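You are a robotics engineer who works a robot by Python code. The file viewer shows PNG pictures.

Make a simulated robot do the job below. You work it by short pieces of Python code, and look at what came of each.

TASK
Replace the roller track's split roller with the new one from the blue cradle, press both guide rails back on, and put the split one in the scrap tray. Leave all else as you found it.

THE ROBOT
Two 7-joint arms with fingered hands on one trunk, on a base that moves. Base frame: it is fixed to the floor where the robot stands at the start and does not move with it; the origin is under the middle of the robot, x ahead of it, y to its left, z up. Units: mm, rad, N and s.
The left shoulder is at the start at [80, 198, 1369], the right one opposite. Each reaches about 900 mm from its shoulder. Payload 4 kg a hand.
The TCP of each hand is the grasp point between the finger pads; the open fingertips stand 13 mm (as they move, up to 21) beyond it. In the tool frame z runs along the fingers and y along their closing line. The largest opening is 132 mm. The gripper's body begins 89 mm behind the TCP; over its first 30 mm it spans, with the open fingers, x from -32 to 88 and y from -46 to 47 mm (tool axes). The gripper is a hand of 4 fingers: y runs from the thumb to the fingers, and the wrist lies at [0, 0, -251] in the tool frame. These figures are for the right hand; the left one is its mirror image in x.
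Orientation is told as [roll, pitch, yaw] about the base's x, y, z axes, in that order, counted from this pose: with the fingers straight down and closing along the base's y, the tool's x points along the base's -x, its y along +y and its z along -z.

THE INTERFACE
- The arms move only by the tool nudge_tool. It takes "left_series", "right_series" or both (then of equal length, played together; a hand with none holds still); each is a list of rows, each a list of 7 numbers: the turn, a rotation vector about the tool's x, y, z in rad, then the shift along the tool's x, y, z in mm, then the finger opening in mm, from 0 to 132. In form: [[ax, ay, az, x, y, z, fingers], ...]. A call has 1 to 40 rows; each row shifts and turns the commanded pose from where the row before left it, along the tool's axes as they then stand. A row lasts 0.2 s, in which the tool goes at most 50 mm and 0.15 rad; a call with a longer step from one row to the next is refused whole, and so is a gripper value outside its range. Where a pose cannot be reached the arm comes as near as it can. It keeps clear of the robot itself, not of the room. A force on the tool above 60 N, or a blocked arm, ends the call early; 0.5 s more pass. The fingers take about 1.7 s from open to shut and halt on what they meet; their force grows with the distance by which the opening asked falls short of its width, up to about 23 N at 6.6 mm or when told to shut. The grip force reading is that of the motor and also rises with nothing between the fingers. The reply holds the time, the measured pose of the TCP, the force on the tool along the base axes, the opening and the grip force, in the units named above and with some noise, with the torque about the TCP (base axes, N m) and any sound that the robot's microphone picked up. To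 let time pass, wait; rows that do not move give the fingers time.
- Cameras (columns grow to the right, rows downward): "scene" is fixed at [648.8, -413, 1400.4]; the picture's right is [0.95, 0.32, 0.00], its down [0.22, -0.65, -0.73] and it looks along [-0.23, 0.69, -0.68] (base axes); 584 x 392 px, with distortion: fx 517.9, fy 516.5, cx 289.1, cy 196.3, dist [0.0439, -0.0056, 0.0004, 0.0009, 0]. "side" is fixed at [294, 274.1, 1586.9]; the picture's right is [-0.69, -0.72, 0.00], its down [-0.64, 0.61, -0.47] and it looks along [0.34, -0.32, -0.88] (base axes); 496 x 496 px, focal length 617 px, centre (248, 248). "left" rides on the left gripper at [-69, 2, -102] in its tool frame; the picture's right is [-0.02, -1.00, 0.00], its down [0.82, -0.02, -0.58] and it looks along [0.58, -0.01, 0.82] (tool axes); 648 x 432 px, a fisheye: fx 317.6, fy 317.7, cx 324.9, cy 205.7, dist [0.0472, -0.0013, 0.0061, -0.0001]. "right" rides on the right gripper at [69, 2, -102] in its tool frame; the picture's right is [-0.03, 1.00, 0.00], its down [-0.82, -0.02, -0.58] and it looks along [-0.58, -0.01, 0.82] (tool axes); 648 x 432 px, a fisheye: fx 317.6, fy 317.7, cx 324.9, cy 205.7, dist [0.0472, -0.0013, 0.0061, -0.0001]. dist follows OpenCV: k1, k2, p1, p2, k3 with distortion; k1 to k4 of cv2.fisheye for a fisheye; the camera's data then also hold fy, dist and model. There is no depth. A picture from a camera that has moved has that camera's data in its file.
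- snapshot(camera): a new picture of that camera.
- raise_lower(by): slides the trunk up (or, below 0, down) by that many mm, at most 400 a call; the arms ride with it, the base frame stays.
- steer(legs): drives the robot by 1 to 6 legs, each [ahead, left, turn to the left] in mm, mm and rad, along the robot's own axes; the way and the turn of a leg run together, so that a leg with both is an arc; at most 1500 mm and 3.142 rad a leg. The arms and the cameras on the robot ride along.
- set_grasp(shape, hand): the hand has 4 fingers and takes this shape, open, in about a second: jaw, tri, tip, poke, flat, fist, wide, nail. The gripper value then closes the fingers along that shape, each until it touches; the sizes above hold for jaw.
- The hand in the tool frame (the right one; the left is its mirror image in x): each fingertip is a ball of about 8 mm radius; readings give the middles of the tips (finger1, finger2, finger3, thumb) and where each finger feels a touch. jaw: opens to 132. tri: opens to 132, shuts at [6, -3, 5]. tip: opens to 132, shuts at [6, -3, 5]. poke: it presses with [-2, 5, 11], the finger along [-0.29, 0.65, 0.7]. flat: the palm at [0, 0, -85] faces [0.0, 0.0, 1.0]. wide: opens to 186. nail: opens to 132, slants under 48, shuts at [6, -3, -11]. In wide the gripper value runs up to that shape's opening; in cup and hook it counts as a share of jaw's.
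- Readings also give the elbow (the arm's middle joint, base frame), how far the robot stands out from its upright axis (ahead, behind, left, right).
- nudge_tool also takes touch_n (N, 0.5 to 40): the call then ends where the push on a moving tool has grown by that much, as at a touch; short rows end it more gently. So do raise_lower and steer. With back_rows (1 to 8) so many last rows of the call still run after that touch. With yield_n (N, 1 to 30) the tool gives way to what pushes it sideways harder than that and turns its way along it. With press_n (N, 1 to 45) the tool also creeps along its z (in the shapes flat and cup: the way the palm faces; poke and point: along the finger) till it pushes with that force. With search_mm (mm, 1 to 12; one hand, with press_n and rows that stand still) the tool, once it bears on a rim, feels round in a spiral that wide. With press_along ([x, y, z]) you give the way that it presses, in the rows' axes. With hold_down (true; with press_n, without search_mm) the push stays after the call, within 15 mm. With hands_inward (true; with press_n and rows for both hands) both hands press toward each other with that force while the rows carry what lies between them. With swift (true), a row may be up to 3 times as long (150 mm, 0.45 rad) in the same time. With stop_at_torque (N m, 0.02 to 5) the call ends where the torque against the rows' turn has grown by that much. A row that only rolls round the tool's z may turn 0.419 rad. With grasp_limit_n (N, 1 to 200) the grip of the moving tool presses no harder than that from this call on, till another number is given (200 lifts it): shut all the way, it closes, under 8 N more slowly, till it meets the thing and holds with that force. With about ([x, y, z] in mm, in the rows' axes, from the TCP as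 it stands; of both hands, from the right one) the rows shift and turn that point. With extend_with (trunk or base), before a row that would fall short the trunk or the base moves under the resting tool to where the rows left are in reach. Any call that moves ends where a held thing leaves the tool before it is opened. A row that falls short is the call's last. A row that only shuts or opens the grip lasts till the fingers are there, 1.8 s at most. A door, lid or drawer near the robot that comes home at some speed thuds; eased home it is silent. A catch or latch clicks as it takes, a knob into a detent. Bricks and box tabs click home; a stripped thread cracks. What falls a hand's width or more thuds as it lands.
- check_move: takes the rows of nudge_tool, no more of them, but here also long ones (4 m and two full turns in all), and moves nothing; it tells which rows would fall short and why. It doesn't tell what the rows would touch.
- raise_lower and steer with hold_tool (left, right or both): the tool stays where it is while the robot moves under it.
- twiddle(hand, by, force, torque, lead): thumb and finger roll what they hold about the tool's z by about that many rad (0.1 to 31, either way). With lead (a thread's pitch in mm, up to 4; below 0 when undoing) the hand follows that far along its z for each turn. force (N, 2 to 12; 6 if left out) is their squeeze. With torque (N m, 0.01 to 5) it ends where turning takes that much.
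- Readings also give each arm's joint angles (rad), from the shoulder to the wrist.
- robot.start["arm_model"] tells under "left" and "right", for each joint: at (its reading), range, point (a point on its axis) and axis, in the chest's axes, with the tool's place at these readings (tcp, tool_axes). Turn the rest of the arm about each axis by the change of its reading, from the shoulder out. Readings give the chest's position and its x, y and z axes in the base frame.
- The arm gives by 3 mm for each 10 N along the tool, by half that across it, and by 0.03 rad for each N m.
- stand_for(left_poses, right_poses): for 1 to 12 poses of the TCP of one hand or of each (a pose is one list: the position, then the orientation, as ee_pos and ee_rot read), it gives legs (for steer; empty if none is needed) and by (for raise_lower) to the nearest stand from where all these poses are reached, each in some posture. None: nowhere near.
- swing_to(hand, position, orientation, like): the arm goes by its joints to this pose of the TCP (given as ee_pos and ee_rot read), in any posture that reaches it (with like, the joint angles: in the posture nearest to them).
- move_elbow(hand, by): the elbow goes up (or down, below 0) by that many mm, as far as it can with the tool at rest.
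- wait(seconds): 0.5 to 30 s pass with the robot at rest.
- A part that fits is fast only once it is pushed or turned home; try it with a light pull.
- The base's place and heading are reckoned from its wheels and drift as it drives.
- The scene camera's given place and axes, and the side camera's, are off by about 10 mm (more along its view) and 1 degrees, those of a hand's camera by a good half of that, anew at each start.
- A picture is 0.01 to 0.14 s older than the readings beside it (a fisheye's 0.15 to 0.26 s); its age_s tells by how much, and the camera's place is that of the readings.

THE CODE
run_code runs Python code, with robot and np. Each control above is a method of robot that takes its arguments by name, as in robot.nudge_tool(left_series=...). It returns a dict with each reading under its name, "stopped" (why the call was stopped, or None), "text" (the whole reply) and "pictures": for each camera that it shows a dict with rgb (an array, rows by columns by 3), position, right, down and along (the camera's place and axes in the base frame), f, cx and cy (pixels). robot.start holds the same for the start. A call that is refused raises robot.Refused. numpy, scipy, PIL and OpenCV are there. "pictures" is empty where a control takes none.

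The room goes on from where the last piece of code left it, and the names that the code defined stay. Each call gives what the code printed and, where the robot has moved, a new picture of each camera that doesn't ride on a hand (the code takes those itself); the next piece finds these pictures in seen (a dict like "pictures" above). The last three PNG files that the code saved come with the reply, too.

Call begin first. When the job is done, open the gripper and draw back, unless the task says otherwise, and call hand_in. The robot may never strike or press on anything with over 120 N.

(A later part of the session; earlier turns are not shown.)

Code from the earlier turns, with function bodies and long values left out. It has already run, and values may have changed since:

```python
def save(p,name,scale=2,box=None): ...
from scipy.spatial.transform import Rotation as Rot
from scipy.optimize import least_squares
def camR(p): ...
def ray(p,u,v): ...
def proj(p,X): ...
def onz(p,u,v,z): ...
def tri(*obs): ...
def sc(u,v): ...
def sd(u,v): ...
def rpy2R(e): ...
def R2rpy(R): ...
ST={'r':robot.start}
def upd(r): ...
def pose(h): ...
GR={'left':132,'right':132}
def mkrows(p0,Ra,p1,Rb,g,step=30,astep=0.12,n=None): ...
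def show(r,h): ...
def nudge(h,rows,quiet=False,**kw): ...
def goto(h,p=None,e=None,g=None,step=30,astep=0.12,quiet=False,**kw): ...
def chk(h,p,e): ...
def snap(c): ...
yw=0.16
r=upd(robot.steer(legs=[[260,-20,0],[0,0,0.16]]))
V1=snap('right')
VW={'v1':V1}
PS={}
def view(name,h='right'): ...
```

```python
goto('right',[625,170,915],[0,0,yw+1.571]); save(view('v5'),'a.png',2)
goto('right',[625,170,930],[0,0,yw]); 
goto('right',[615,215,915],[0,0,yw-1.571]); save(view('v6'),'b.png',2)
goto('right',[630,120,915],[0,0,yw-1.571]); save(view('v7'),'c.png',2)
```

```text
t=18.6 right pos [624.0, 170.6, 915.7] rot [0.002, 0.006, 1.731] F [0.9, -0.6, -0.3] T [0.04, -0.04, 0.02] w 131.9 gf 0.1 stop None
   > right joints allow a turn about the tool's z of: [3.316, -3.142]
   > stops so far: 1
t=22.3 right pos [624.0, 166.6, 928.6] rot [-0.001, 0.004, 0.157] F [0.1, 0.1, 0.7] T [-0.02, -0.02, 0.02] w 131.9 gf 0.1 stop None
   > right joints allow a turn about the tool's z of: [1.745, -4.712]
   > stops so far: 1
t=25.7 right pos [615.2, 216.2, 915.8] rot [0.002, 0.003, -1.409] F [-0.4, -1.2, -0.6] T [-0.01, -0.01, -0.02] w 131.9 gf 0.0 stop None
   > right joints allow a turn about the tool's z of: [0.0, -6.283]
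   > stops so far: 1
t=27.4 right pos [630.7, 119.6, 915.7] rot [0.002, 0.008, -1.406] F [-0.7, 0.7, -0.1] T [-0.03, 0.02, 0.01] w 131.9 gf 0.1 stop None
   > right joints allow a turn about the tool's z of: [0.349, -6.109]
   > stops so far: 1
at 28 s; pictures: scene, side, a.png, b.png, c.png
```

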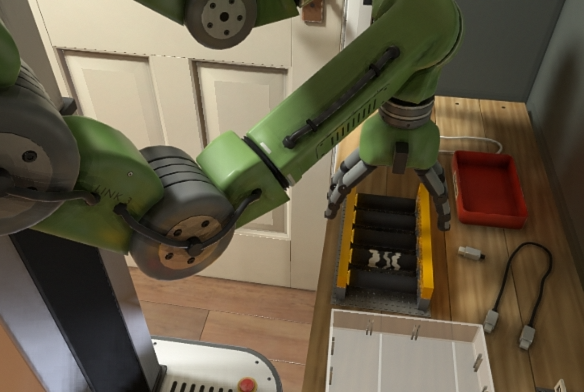

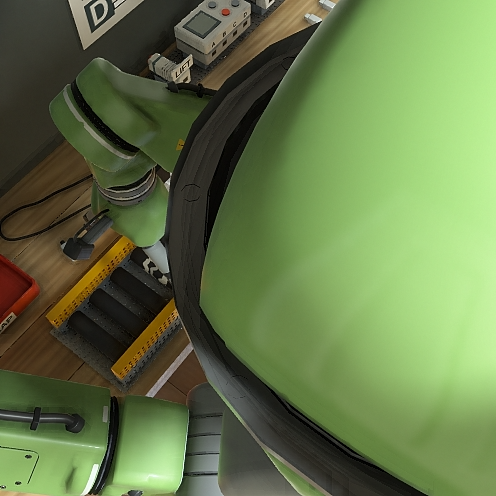

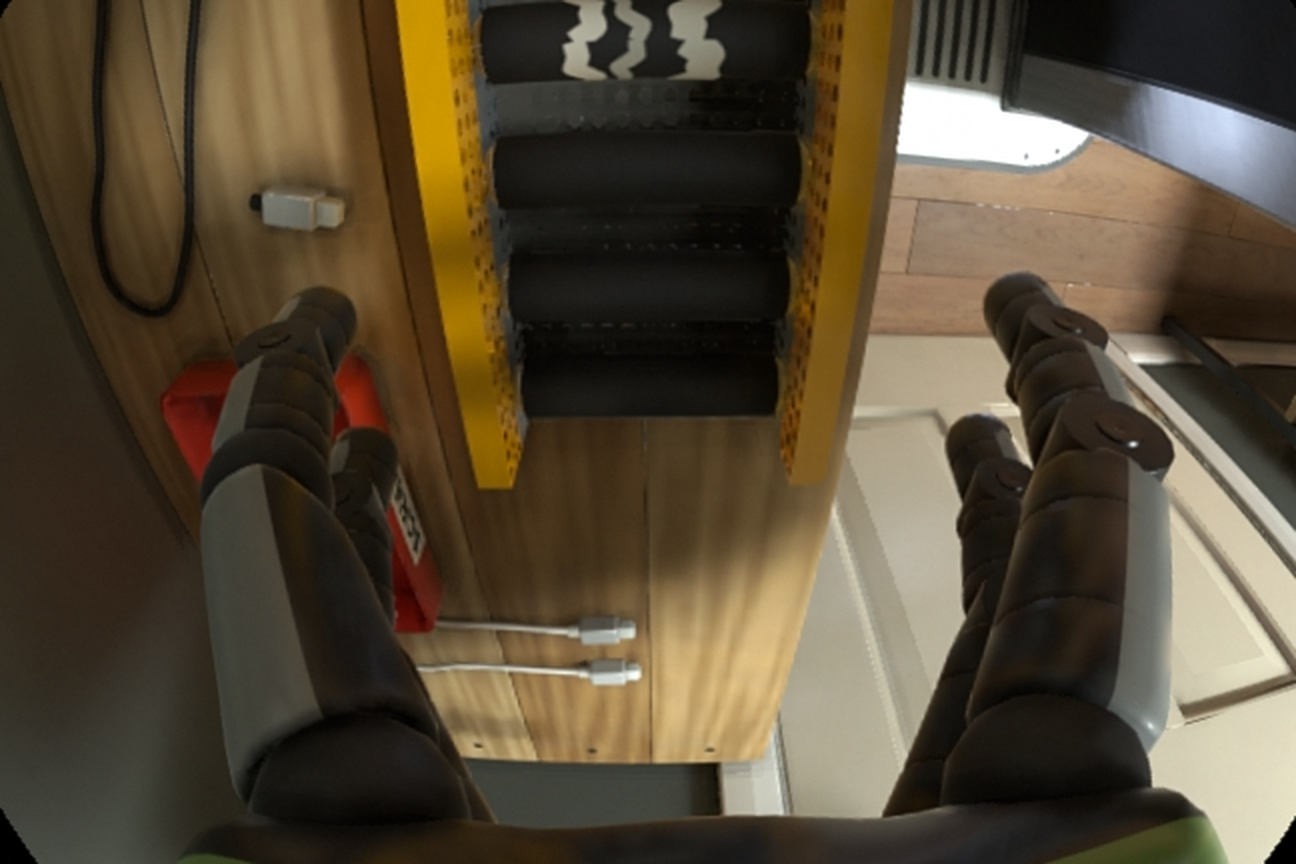

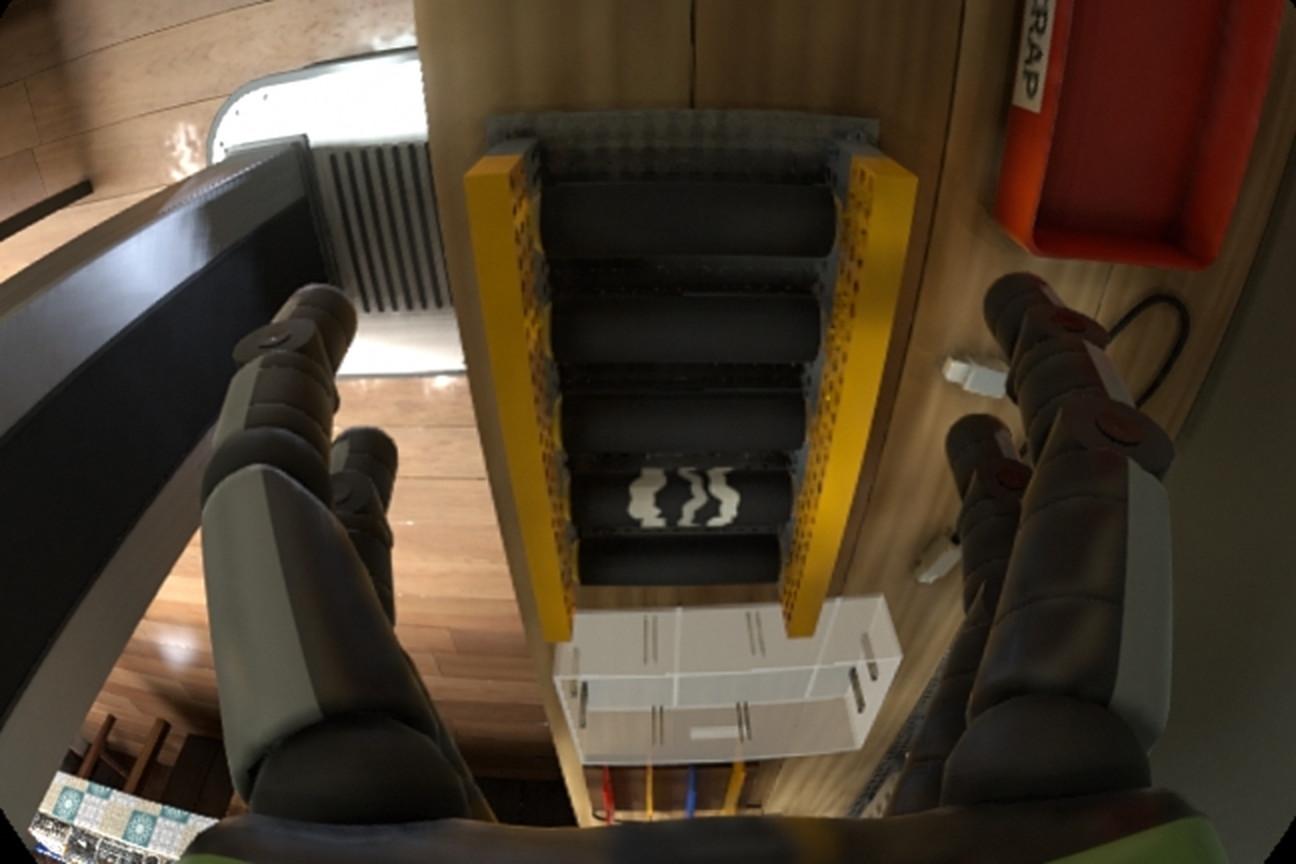

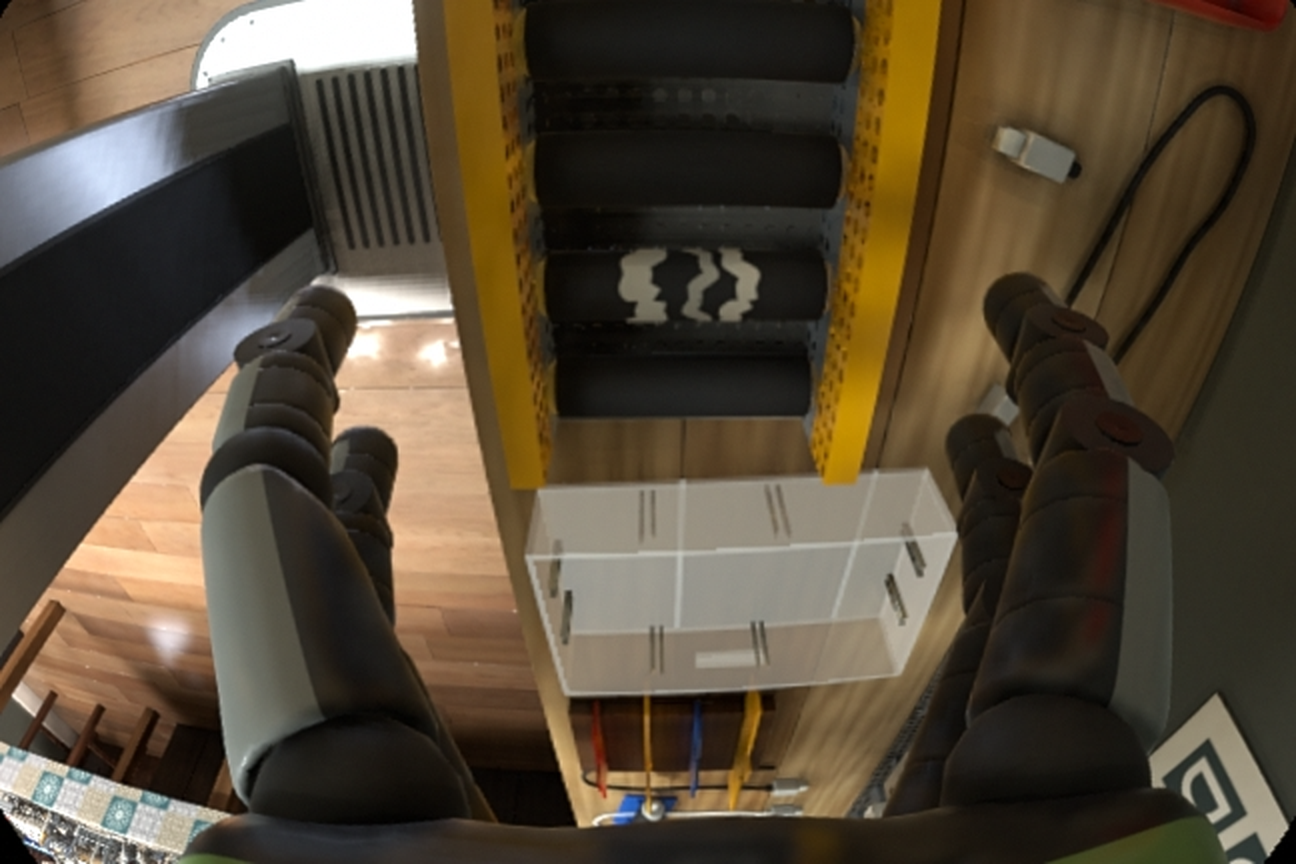

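```python
OBS={
'v1':{'Nmo':(592,218),'Nmi':(592,254),'Npo':(1128,242),'Npi':(1120,272),'Fmo':(607,499)},
'v2':{'Nmi':(347,388),'Fmo':(428,619)},
'v3':{'Nmi':(297,39),'Npi':(1122,57),'Fmo':(381,417),'Fmi':(372,383)},
'v4':{'Fmo':(423,238),'Fmi':(470,236),'Nmi':(833,232),'Nmo':(879,232),'Fpo':(526,668),'Fpi':(551,668),'Npi':(762,665),'Npo':(786,664)},
'v5':{'Fpo':(478,489),'Fpi':(513,488),'Npi':(790,485),'Npo':(825,484)},
'v6':{'Npo':(466,176),'Npi':(509,174),'Fpi':(873,175),'Fpo':(918,178),'Nmo':(546,642),'Nmi':(570,641),'Fmi':(788,637),'Fmo':(813,636)},
'v7':{'Nmo':(511,489),'Nmi':(543,489),'Fmi':(824,483),'Fmo':(857,483)}}
def h2(u,v): return (u+.5)/2-.5,(v+.5)/2-.5
def corr(p,c,dv=None):
    q=dict(p); R=camR(p)
    q['position']=np.array(p['position'])+R@c[:3]
    R2=R@Rot.from_rotvec(c[3:6]).as_matrix()
    if dv is not None:
        q['position']=q['position']+dv[:3]; R2=Rot.from_rotvec(dv[3:]).as_matrix()@R2
    q['right'],q['down'],q['along']=R2.T
    return q
def Rz(a): return Rot.from_euler('z',a).as_matrix()
def corner(t,k):
    x0,y0,z,a,L,w,D=t
    s=-1 if k[0]=='N' else 1
    return np.array([x0,y0,z])+Rz(a)@np.array([s*(D/2+(w/2 if k[2]=='o' else -w/2)),L/2*(1 if k[1]=='p' else -1),0])
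names=list(OBS)
def res(x):
    c=x[:6];t=x[6:13];out=[]
    for i,n in enumerate(names):
        dv=x[13+6*i:19+6*i]; q=corr(VW[n],c,dv)
        for k,uv in OBS[n].items(): out+=list((proj(q,corner(t,k))[0]-h2(*uv))/0.6)
        out+=list(dv[:3]/0.4)+list(dv[3:]/0.0015)
    out+=list(c[:3]/5)+list(c[3:]/0.01)
    return np.array(out)
x0=np.r_[np.zeros(6),[626,140,850,0.16,208,16,112],np.zeros(6*len(names))]
s=least_squares(res,x0); x=s.x
cov=np.linalg.inv(s.jac.T@s.jac); sg=np.sqrt(np.diag(cov))
print(x[:6],sg[:6]);print(x[6:13],sg[6:13]);print(np.sqrt(np.mean(s.fun**2)));print(x[13:].reshape(-1,6))
CAL=x[:6].copy();TR=x[6:13].copy()
for n in names:
    q=corr(VW[n],CAL); print(n,{k:(proj(q,corner(TR,k))[0]-h2(*uv)).round(1).tolist() for k,uv in OBS[n].items()})
```

```text
[-6.258 -2.543 -1.126 -0.001  0.009  0.002] [0.677 2.903 4.095 0.002 0.003 0.003]
[631.488 145.281 850.441   0.149 206.517  12.602 111.267] [0.238 0.24  5.03  0.004 0.797 0.16  0.504]
0.7456677425783328
[[ 0.197  0.155 -0.109  0.    -0.    -0.   ]
 [-0.003  0.712 -0.324  0.002  0.001  0.002]
 [-0.154 -0.322 -0.147 -0.001  0.    -0.001]
 [ 0.379 -0.28   0.703  0.001 -0.    -0.   ]
 [-0.108 -0.021 -0.205 -0.     0.     0.   ]
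 [-0.158 -0.02   0.374 -0.001  0.    -0.001]
 [-0.152 -0.224 -0.29   0.     0.    -0.001]]
v1 {'Nmo': [-0.2, 0.4], 'Nmi': [0.7, 0.2], 'Npo': [0.1, 0.9], 'Npi': [-0.4, 0.4], 'Fmo': [0.8, -0.0]}
v2 {'Nmi': [2.3, -0.3], 'Fmo': [3.0, -0.8]}
v3 {'Nmi': [-0.9, -0.7], 'Npi': [-1.3, -0.6], 'Fmo': [-0.6, -0.4], 'Fmi': [-1.1, -0.5]}
v4 {'Fmo': [-1.2, 0.4], 'Fmi': [-2.7, -0.1], 'Nmi': [0.6, -0.5], 'Nmo': [-0.3, 0.3], 'Fpo': [-1.0, 0.4], 'Fpi': [-0.4, 0.8], 'Npi': [-0.8, 1.2], 'Npo': [0.4, 1.0]}
v5 {'Fpo': [0.8, -0.5], 'Fpi': [0.4, 0.0], 'Npi': [0.3, -0.5], 'Npo': [-0.2, -0.5]}
v6 {'Npo': [-1.5, 0.5], 'Npi': [-0.3, 0.0], 'Fpi': [0.8, 0.4], 'Fpo': [-0.6, 0.4], 'Nmo': [-0.9, 0.2], 'Nmi': [0.7, 1.0], 'Fmi': [-1.1, 0.9], 'Fmo': [-0.4, 0.6]}
v7 {'Nmo': [-0.6, -0.4], 'Nmi': [0.8, -0.4], 'Fmi': [-1.4, 0.4], 'Fmo': [-1.3, -0.1]}
at 28 s; pictures: none, as the robot has not moved
```

```python
def saveg(p,name,scale,box,gam=0.6):
    a=(np.asarray(p['rgb'])/255.)**gam*255
    save({'rgb':a},name,scale,box)
saveg(VW['v2'],'a.png',5,(165,115,400,205))
goto('right',[600,120,930],[0,0,yw])
chk('right',[560,105,885],[0,-0.5,yw])
```

```text
t=31.1 right pos [598.3, 121.1, 931.0] rot [-0.002, 0.003, 0.155] F [0.1, 0.3, 0.1] T [0.04, -0.01, 0.02] w 131.9 gf 0.0 stop None
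   > right joints allow a turn about the tool's z of: [1.92, -4.538]
   > stops so far: 1
every row is in reach
right fingertips at the last pose, as now bent (base frame): [[536.0, 176.0, 872.0], [568.0, 181.0, 889.0], [591.0, 35.0, 889.0], [560.0, 29.0, 872.0]]
at 31 s; pictures: scene, side, a.png
```

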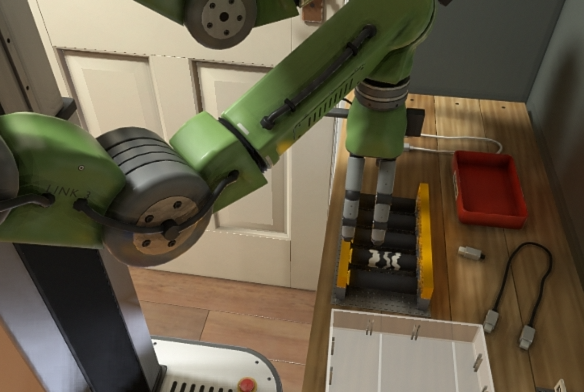

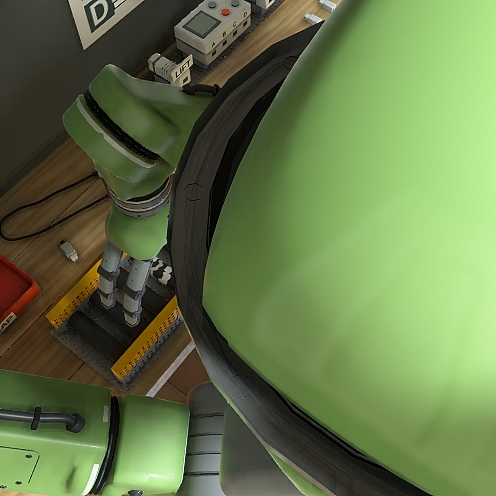

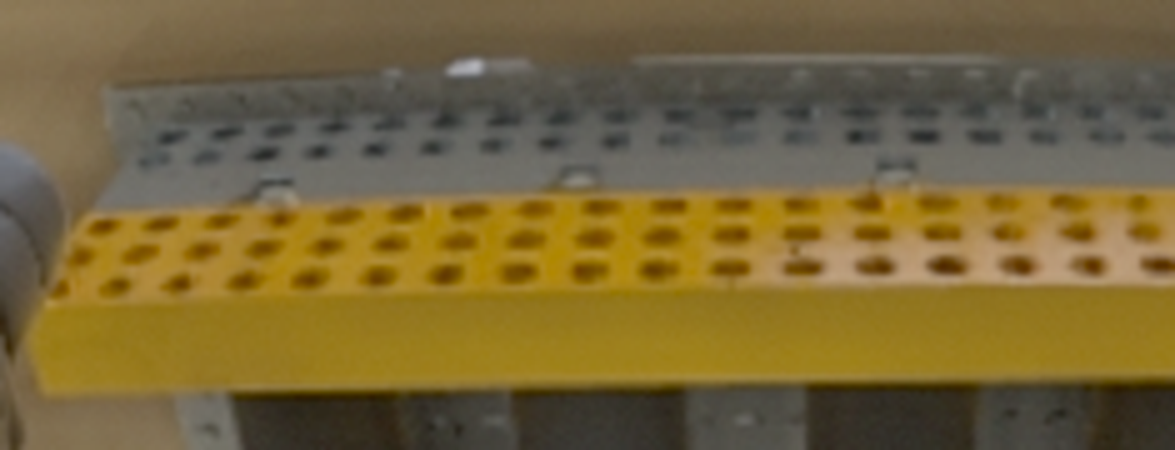

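```python
chk('right',[545,125,880],[0,-0.55,yw])
goto('right',[545,125,880],[0,-0.55,yw]); save(view('v8'),'a.png',2)
saveg(VW['v8'],'b.png',4,(170,100,500,300))
```

```text
every row is in reach
right fingertips at the last pose, as now bent (base frame): [[522.0, 196.0, 866.0], [552.0, 201.0, 885.0], [576.0, 55.0, 885.0], [546.0, 50.0, 866.0]]
t=32.6 right pos [547.5, 125.6, 880.2] rot [0.0, -0.556, 0.159] F [0.2, 0.4, -0.5] T [-0.01, -0.02, -0.03] w 131.9 gf 0.0 stop None
   > right joints allow a turn about the tool's z of: [0.873, -5.411]
   > stops so far: 1
at 33 s; pictures: scene, side, a.png, b.png
```

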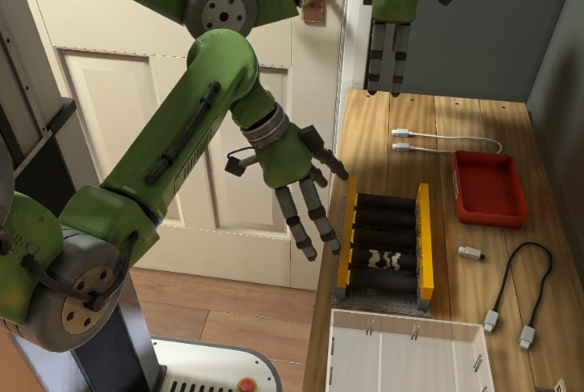

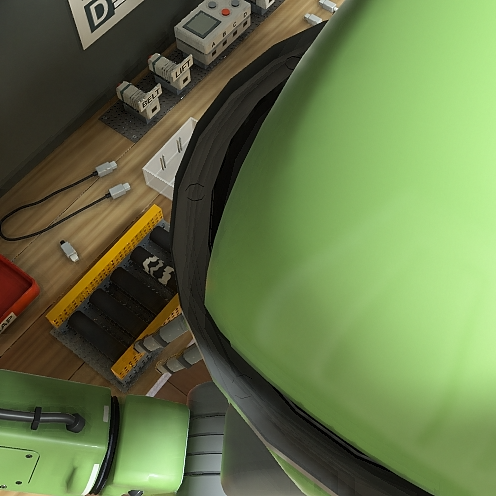

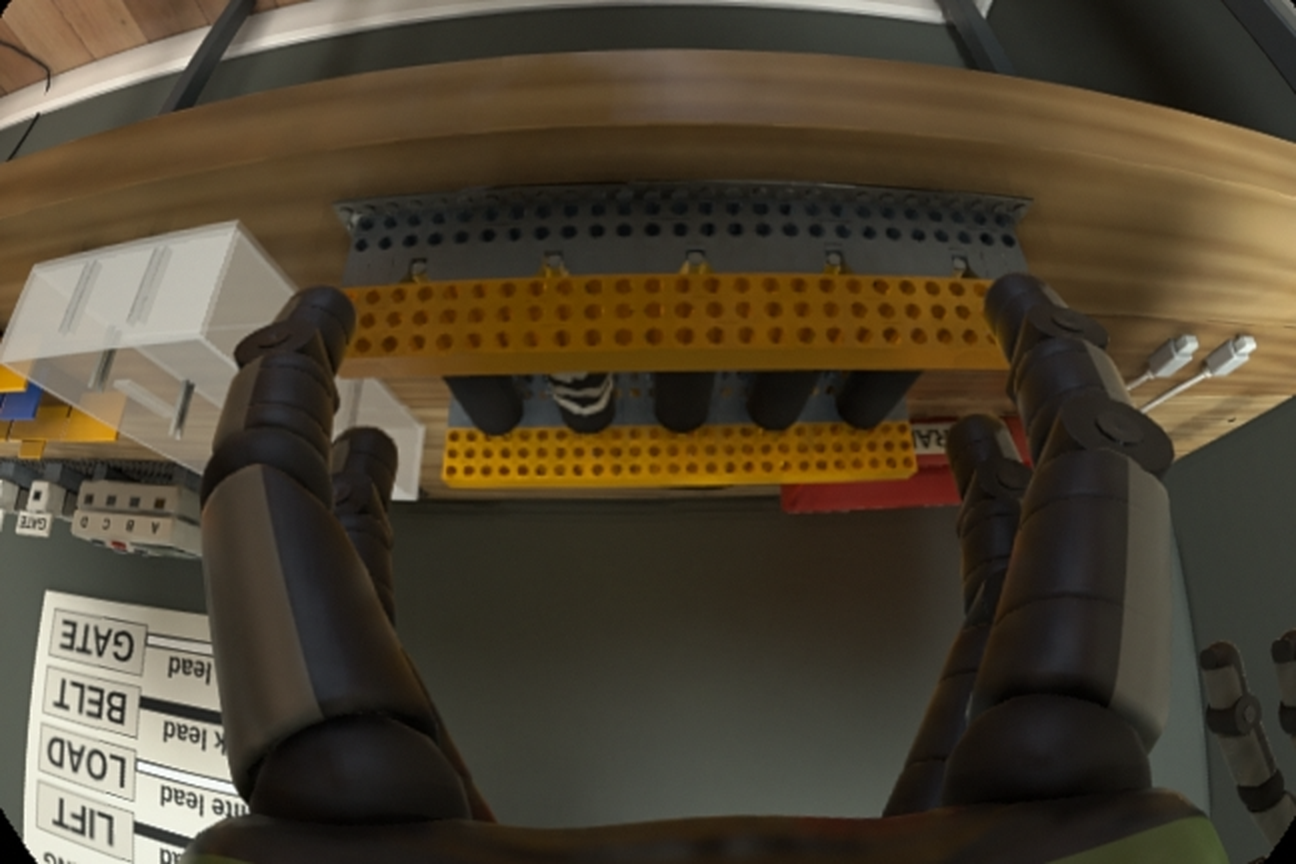

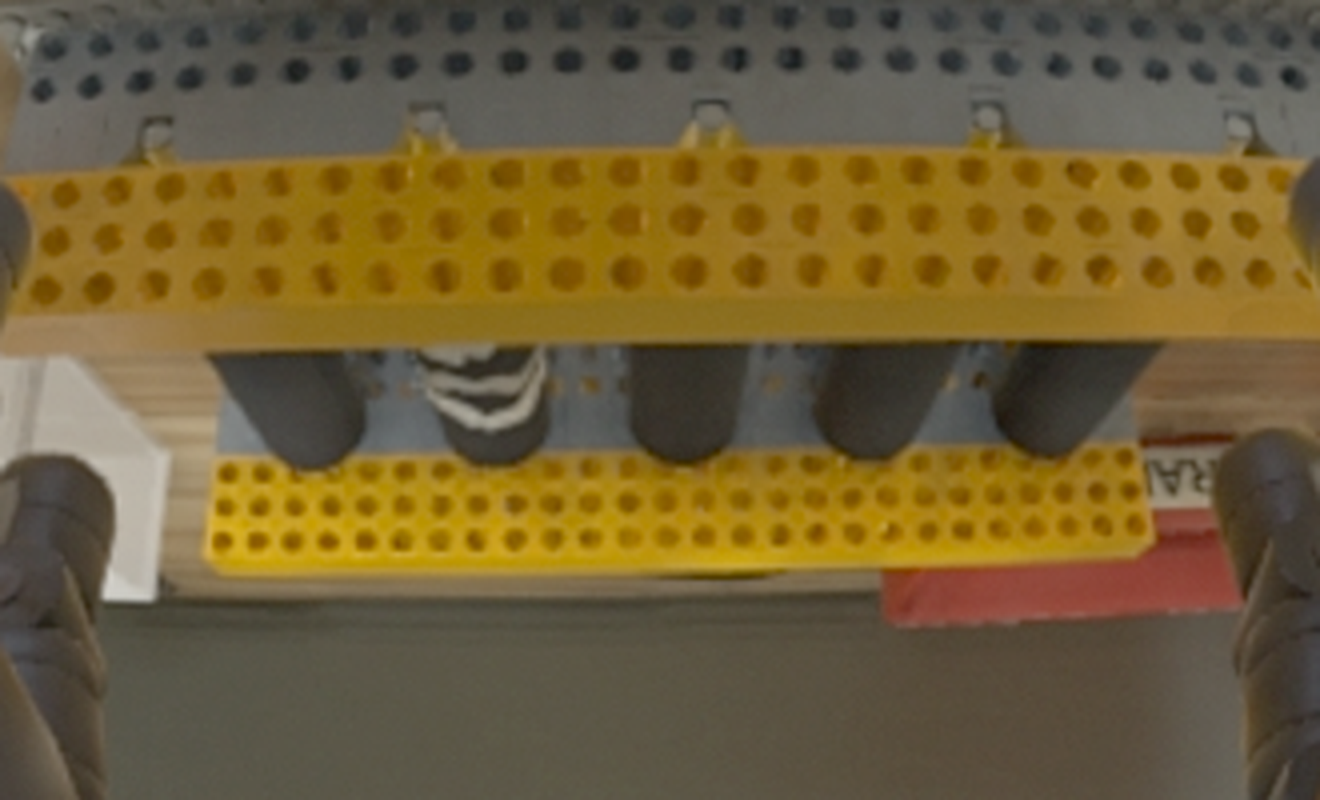

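```python
OBS['v8']={'Fmi':(442,477),'Fpi':(916,469),'Fmib':(447,427),'Fpib':(908,420),'PNm':(334,204),'PNp':(1033,200)}
OBS['v1']['PNm']=(583,167)
OBS['v2'].update({'PNm':(373,265),'PNp':(983,262)})
OBS['v4'].update({'PFm':(453,163),'PNm':(850,158),'Fmob':(446,208),'Fmib':(487,208),'Nmib':(817,205),'Nmob':(856,205)})
OBS['v6'].update({'PNp':(487,117),'PFp':(879,119),'Npob':(484,156),'Npib':(524,155),'Fpib':(851,156),'Fpob':(888,158)})
def corner(t,k):
    x0,y0,z,a,L,w,D,H,PW,PL,PH=t
    if k[0]=='P':
        return np.array([x0,y0,z])+Rz(a)@np.array([(-1 if k[1]=='N' else 1)*PW/2,PL/2*(1 if k[2]=='p' else -1),-PH])
    s=-1 if k[0]=='N' else 1
    return np.array([x0,y0,z])+Rz(a)@np.array([s*(D/2+(w/2 if k[2]=='o' else -w/2)),L/2*(1 if k[1]=='p' else -1),-H if k[-1]=='b' else 0])
names=list(OBS)
def res(x):
    c=x[:6];t=x[6:17];out=[]
    for i,n in enumerate(names):
        dv=x[17+6*i:23+6*i]; q=corr(VW[n],c,dv)
        for k,uv in OBS[n].items(): out+=list((proj(q,corner(t,k))[0]-h2(*uv))/0.6)
        out+=list(dv[:3]/0.5)+list(dv[3:]/0.002)
    out+=list(c[:3]/5)+list(c[3:]/0.01)
    return np.array(out)
x0=np.r_[np.zeros(6),[626,140,850,0.16,208,16,112,28,140,224,55],np.zeros(6*len(names))]
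s=least_squares(res,x0); x=s.x
cov=np.linalg.inv(s.jac.T@s.jac); sg=np.sqrt(np.diag(cov))
print(x[:6],sg[:6]);print(x[6:17],sg[6:17]);print(np.sqrt(np.mean(s.fun**2)));print(x[17:].reshape(-1,6))
CAL=x[:6].copy();TR=x[6:17].copy()
for n in names:
    q=corr(VW[n],CAL); print(n,{k:(proj(q,corner(TR,k))[0]-h2(*uv)).round(1).tolist() for k,uv in OBS[n].items()})
```

```text
[-5.972  0.161 -4.835 -0.001  0.008  0.   ] [0.676 0.884 1.468 0.002 0.003 0.003]
[631.555 145.203 855.357   0.149 206.207  12.553 111.118  23.626 134.301 221.829  52.391] [0.284 0.28  1.359 0.004 0.931 0.145 0.573 0.351 0.726 1.066 0.412]
0.7449701778523569
[[ 0.207  0.124  0.023  0.001  0.    -0.001]
 [-0.117  0.629 -0.016  0.002  0.002  0.003]
 [-0.226 -0.34  -0.099 -0.001  0.    -0.001]
 [ 0.501 -0.104  0.429  0.002 -0.001  0.   ]
 [-0.061 -0.075 -0.295 -0.001  0.     0.   ]
 [-0.089 -0.12   0.396 -0.001  0.    -0.001]
 [-0.11  -0.282 -0.408  0.     0.    -0.001]
 [-0.106  0.169 -0.029  0.    -0.001  0.001]]
v1 {'Nmo': [-0.1, 0.5], 'Nmi': [0.8, 0.2], 'Npo': [0.3, 1.1], 'Npi': [-0.2, 0.6], 'Fmo': [0.8, -0.1], 'PNm': [-0.6, 0.0]}
v2 {'Nmi': [2.2, -0.3], 'Fmo': [2.9, -1.0], 'PNm': [0.9, 0.1], 'PNp': [2.3, -0.6]}
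v3 {'Nmi': [-1.0, -1.0], 'Npi': [-1.0, -0.6], 'Fmo': [-0.8, -0.7], 'Fmi': [-1.2, -0.7]}
v4 {'Fmo': [-1.4, 0.3], 'Fmi': [-3.0, -0.2], 'Nmi': [0.4, -0.5], 'Nmo': [-0.5, 0.4], 'Fpo': [-1.2, 0.2], 'Fpi': [-0.6, 0.6], 'Npi': [-1.0, 1.1], 'Npo': [0.2, 1.0], 'PFm': [-1.3, 1.0], 'PNm': [-1.5, 0.9], 'Fmob': [-0.8, 1.7], 'Fmib': [-1.4, 0.4], 'Nmib': [-1.7, -0.2], 'Nmob': [-1.2, 0.6]}
v5 {'Fpo': [0.7, -0.9], 'Fpi': [0.2, -0.4], 'Npi': [0.2, -0.7], 'Npo': [-0.3, -0.7]}
v6 {'Npo': [-1.5, 0.6], 'Npi': [-0.3, 0.2], 'Fpi': [0.9, 0.6], 'Fpo': [-0.5, 0.7], 'Nmo': [-0.9, 0.1], 'Nmi': [0.7, 0.9], 'Fmi': [-1.1, 0.9], 'Fmo': [-0.4, 0.7], 'PNp': [-0.9, 0.6], 'PFp': [-0.7, 0.5], 'Npob': [-0.4, 0.9], 'Npib': [-0.1, 0.1], 'Fpib': [-0.4, 0.4], 'Fpob': [0.3, 0.8]}
v7 {'Nmo': [-0.5, -0.6], 'Nmi': [0.8, -0.5], 'Fmi': [-1.3, 0.5], 'Fmo': [-1.2, -0.1]}
v8 {'Fmi': [0.6, 1.0], 'Fpi': [0.8, 0.4], 'Fmib': [0.8, 0.5], 'Fpib': [0.6, 0.0], 'PNm': [0.3, -0.6], 'PNp': [-0.2, 0.2]}
at 33 s; pictures: none, as the robot has not moved
```

```python
def TW(u,v,z): return np.array([TR[0],TR[1],0])+Rz(TR[3])@np.array([u,v,z])
def WT(X): return Rz(TR[3]).T@(np.array(X)-np.array([TR[0],TR[1],0]))
def cv_(n): return corr(VW[n],CAL)
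goto('right',[570,110,960],[0,0,yw],quiet=True)
goto('right',[690,-330,960],[0,0,0],quiet=True)
goto('right',[680,-440,900],[0,0,0]); save(view('c1'),'a.png',2)
goto('right',[740,-440,900],[0,0,0]); save(view('c2'),'b.png',2)
for g in (80,60,45,35,28,20,12):
    r=nudge('right',[[0,0,0,0,0,0,g]]*2,quiet=True); print(g,r['right_grip_width'],r['right_fingertips'])
save(view('c3'),'c.png',2)
```

```text
t=38.9 right pos [648.0, -185.0, 960.7] rot [-0.007, 0.003, 0.056] F [0.5, 0.3, -0.6] T [0.0, 0.0, -0.03] w 131.9 gf 0.1 stop stopped in row 1 (right hand): the arm was blocked (arm near the robot's body); the commanded pose is now the measured one
   > right joints allow a turn about the tool's z of: [2.618, -3.665]
   > stops so far: 2
   > stopped in row 1 (right hand): the arm was blocked (arm near the robot's body); the commanded pose is now the measured one
t=39.9 right pos [651.0, -190.9, 960.1] rot [-0.005, 0.005, 0.058] F [-0.2, -0.6, -0.1] T [-0.01, -0.01, 0.02] w 131.9 gf 0.1 stop None
   > right hand out of reach, approached as far as the arm can: row 1 (row 1: the arm would meet the robot's body; short by 23.0 mm and 0.0 rad)
   > right joints allow a turn about the tool's z of: [2.618, -0.175]
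   > stops so far: 2
80 81.6 [[18.3, 47.7, 6.3], [-18.1, 48.0, 6.2], [-18.2, -48.5, 5.7], [17.5, -48.1, 6.3]]
60 58.2 [[17.3, 36.7, 5.0], [-18.4, 37.0, 4.8], [-17.9, -37.7, 5.0], [18.1, -36.9, 5.4]]
45 43.9 [[18.0, 31.2, 4.4], [-17.6, 31.4, 5.0], [-18.0, -31.5, 4.9], [18.0, -29.4, 6.0]]
35 33.9 [[18.2, 24.3, 5.5], [-18.1, 25.0, 5.2], [-17.9, -25.1, 5.3], [17.8, -24.6, 4.7]]
28 26.9 [[18.6, 20.8, 4.5], [-18.5, 21.6, 4.5], [-18.1, -20.5, 5.1], [17.8, -21.3, 5.2]]
20 16.3 [[18.5, 10.8, 3.2], [-18.9, 11.2, 3.0], [-17.7, -11.4, 3.5], [19.0, -12.9, 4.2]]
12 11.5 [[18.1, 12.0, 5.2], [-18.2, 11.9, 5.4], [-17.7, -12.3, 4.5], [18.1, -13.5, 4.8]]
at 49 s; pictures: scene, side, a.png, b.png, c.png
```

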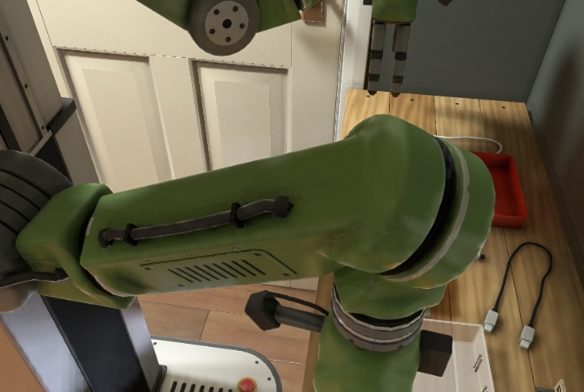

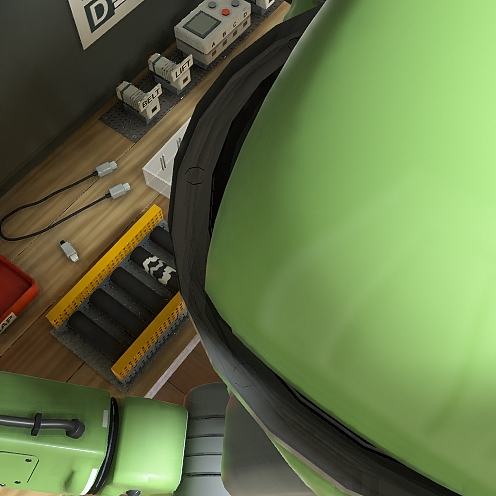

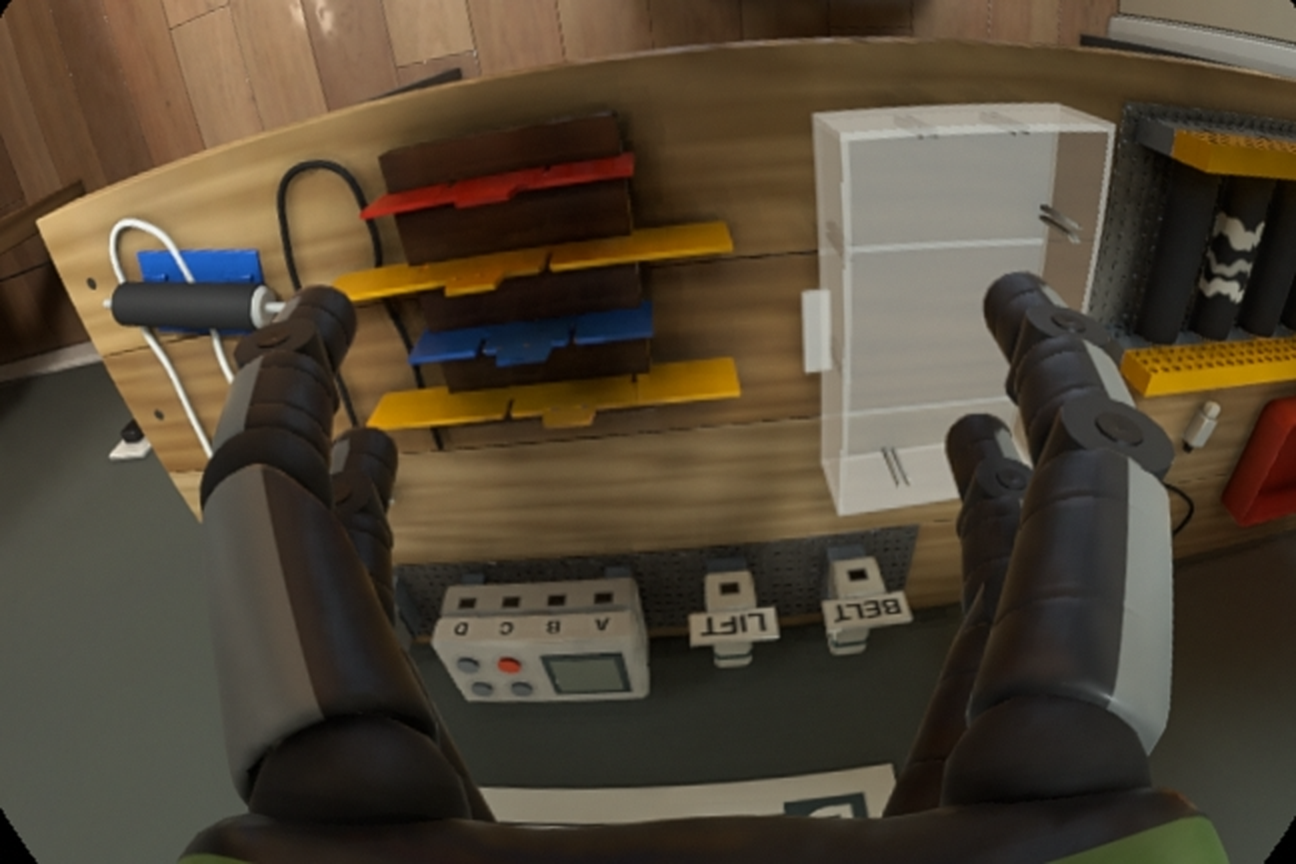

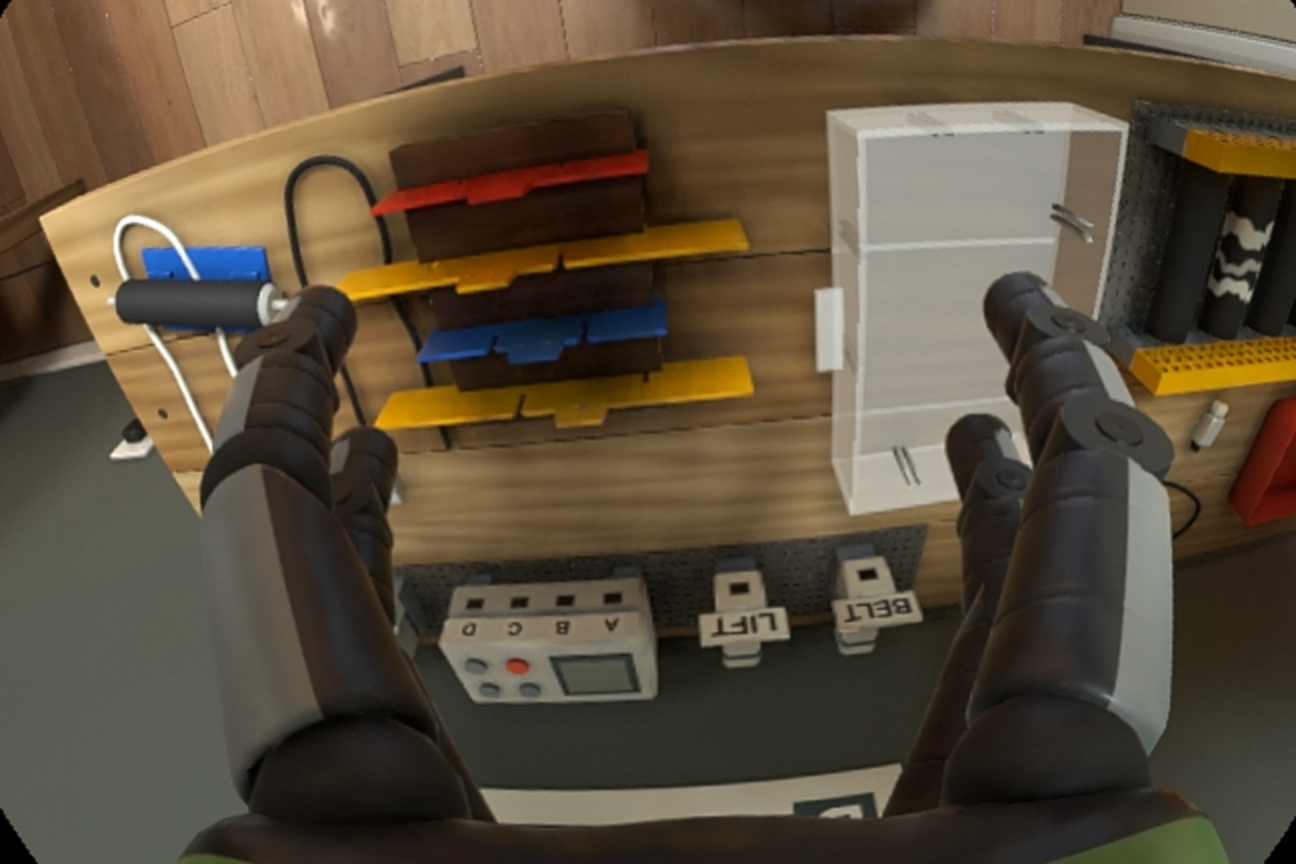

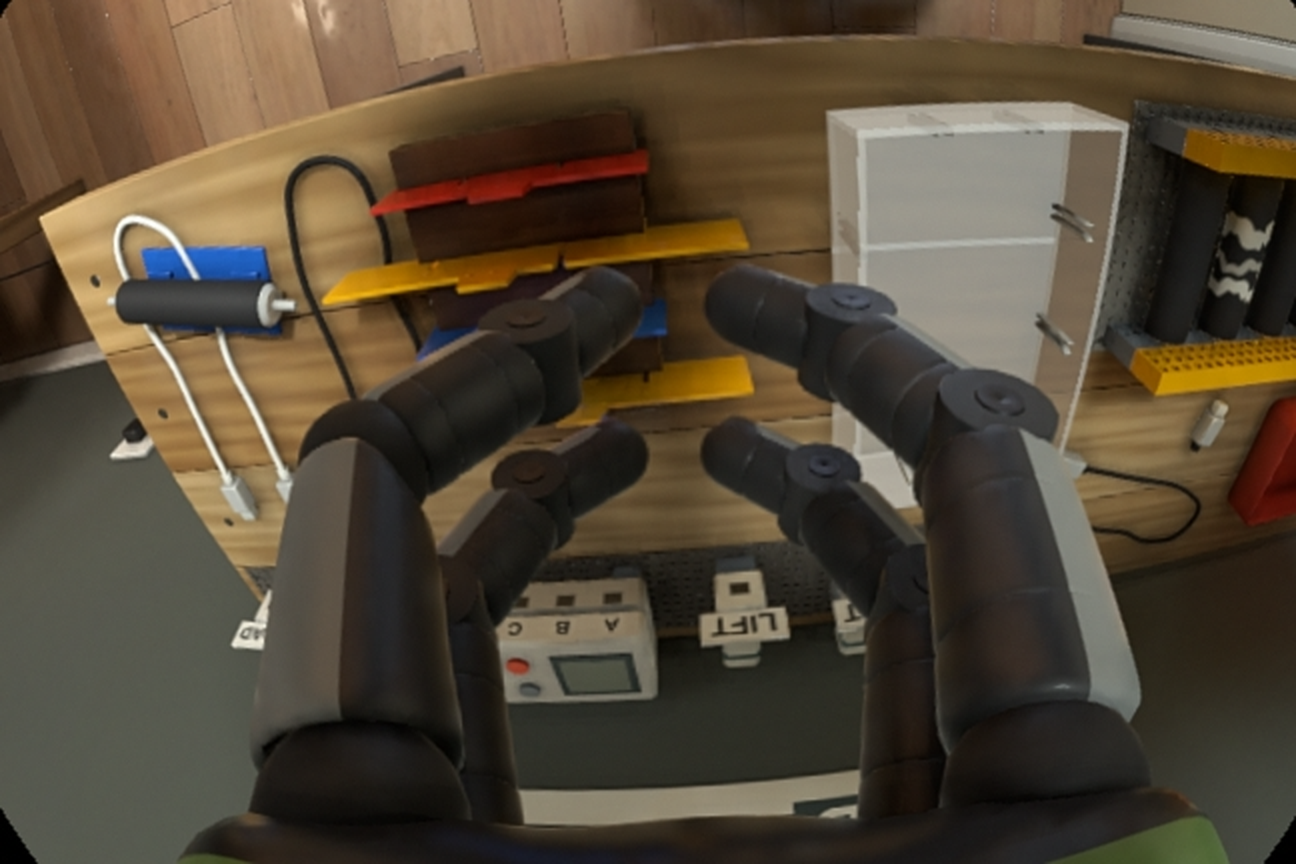

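```python
r=ST['r']; print(r['text'])
chk('right',[680,-440,930],[0,0,0])
chk('right',[720,-200,940],[0,0,0])
chk('right',[650,-150,940],[0,0,0])
```

```text
time: 48.6
left_ee_pos: [568.2, 418.3, 959.4]
left_ee_rot: [0.0, 0.002, 0.159]
left_wrist_force: [-0.3, -0.1, 0.6]
left_mean force: [0.45, -0.02, -0.27]
left_ft_torque: [-0.02, 0.02, -0.01]
left_grip_width: 131.8
left_grip_force: 0.0
left_shape: jaw
left_fingertips: [[-18.2, 73.9, 4.9], [17.7, 73.6, 5.1], [18.0, -74.4, 5.2], [-17.5, -73.4, 5.0]]
left_joint angles: [0.571, -0.463, 1.098, 1.401, 1.213, -2.772, 2.213]
left_elbow: [352.2, 226.0, 1105.0]
right_ee_pos: [651.0, -190.8, 960.3]
right_ee_rot: [-0.007, 0.003, 0.056]
right_wrist_force: [-0.5, -0.1, -0.3]
right_mean force: [-0.11, -0.04, 0.19]
right_ft_torque: [0.03, 0.01, -0.05]
right_grip_width: 12.1
right_grip_force: 0.0
right_shape: jaw
right_fingertips: [[17.5, 12.9, 5.0], [-18.2, 13.6, 5.0], [-17.9, -14.1, 5.0], [18.0, -14.1, 5.3]]
right_joint angles: [0.12, -0.745, 1.147, 1.632, 1.929, 2.766, 0.344]
right_elbow: [360.2, -203.1, 1106.3]
trunk travel left (down, up): [-783.0, 57.0]
robot x, y, heading: [263.9, -17.4, 0.16]
stands out: [464.0, 275.0, 466.0, 288.0]
chest position: [266.4, -18.5, 1371.5]
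chest axes: [[0.9872, 0.1594, -0.001], [-0.1594, 0.9872, -0.0003], [0.001, 0.0005, 1.0]]
stops so far: 2
right hand would fall short: row 1, 2, 3, 4, 5, 6, 7 (row 1: the arm would meet the robot's body; short by 36.0 mm and 0.0 rad; another posture of the arm reaches the last pose; with extend_with the robot looks for a place from which the rows are in reach)
right fingertips at the last pose, as now bent (base frame): [[661.0, -425.0, 925.0], [697.0, -425.0, 926.0], [697.0, -453.0, 925.0], [661.0, -453.0, 925.0]]
every row is in reach
right fingertips at the last pose, as now bent (base frame): [[701.0, -186.0, 936.0], [737.0, -186.0, 937.0], [737.0, -214.0, 937.0], [701.0, -214.0, 936.0]]
every row is in reach
right fingertips at the last pose, as now bent (base frame): [[631.0, -136.0, 936.0], [667.0, -136.0, 936.0], [667.0, -164.0, 936.0], [631.0, -164.0, 936.0]]
at 49 s; pictures: scene, side
```

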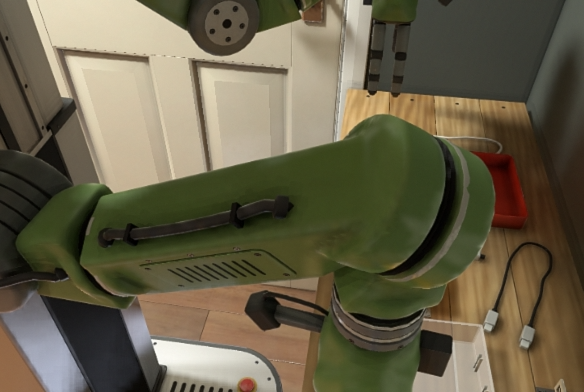

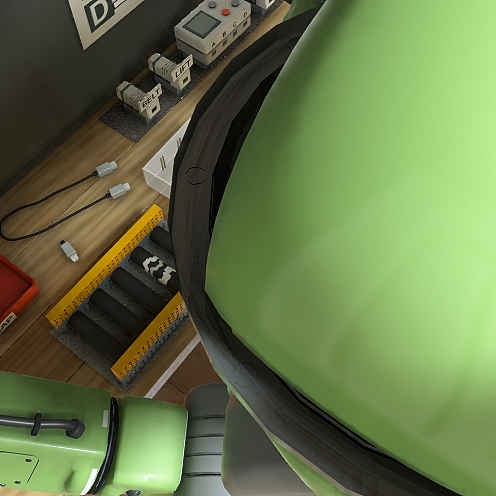

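```python
class Stop(Exception): pass
def go(h,p=None,e=None,g=None,step=30,astep=0.12,quiet=True,check=True,**kw):
    p0,Ra=pose(h)
    p=p0 if p is None else np.array(p,float)
    Rb=Ra if e is None else (e if np.shape(e)==(3,3) else rpy2R(e))
    g=GR[h] if g is None else g
    rows=mkrows(p0,Ra,p,Rb,g,step,astep)
    if check:
        t=robot.check_move(**{h+'_series':rows})['text']
        if 'every row is in reach' not in t: print(t); raise Stop('reach')
    r=nudge(h,rows,quiet=quiet,**kw)
    if (r['stopped'] or 'out of reach' in r['text']) and 'touch_n' not in kw:
        if quiet: show(r,h)
        raise Stop('stopped')
    return r
go('right',[740,-200,935],[0,0,0],g=132)
go('right',[740,-440,935],[0,0,0])
go('right',[740,-440,900],[0,0,0],quiet=False); save(view('c1'),'a.png',2)
go('right',[690,-440,890],[0,0,0],quiet=False); save(view('c2'),'b.png',2)
```

```text
t=53.2 right pos [740.0, -440.0, 900.4] rot [-0.007, -0.003, -0.007] F [-1.3, 0.1, -0.3] T [0.0, -0.02, 0.03] w 129.9 gf 0.0 stop None
   > right joints allow a turn about the tool's z of: [2.967, -3.316]
   > stops so far: 2
t=54.6 right pos [690.5, -437.4, 890.5] rot [0.001, -0.003, -0.006] F [-0.1, -0.1, 0.0] T [-0.01, 0.03, -0.01] w 129.9 gf 0.0 stop None
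   > right joints allow a turn about the tool's z of: [3.142, -3.316]
   > stops so far: 2
at 55 s; pictures: scene, side, a.png, b.png
```

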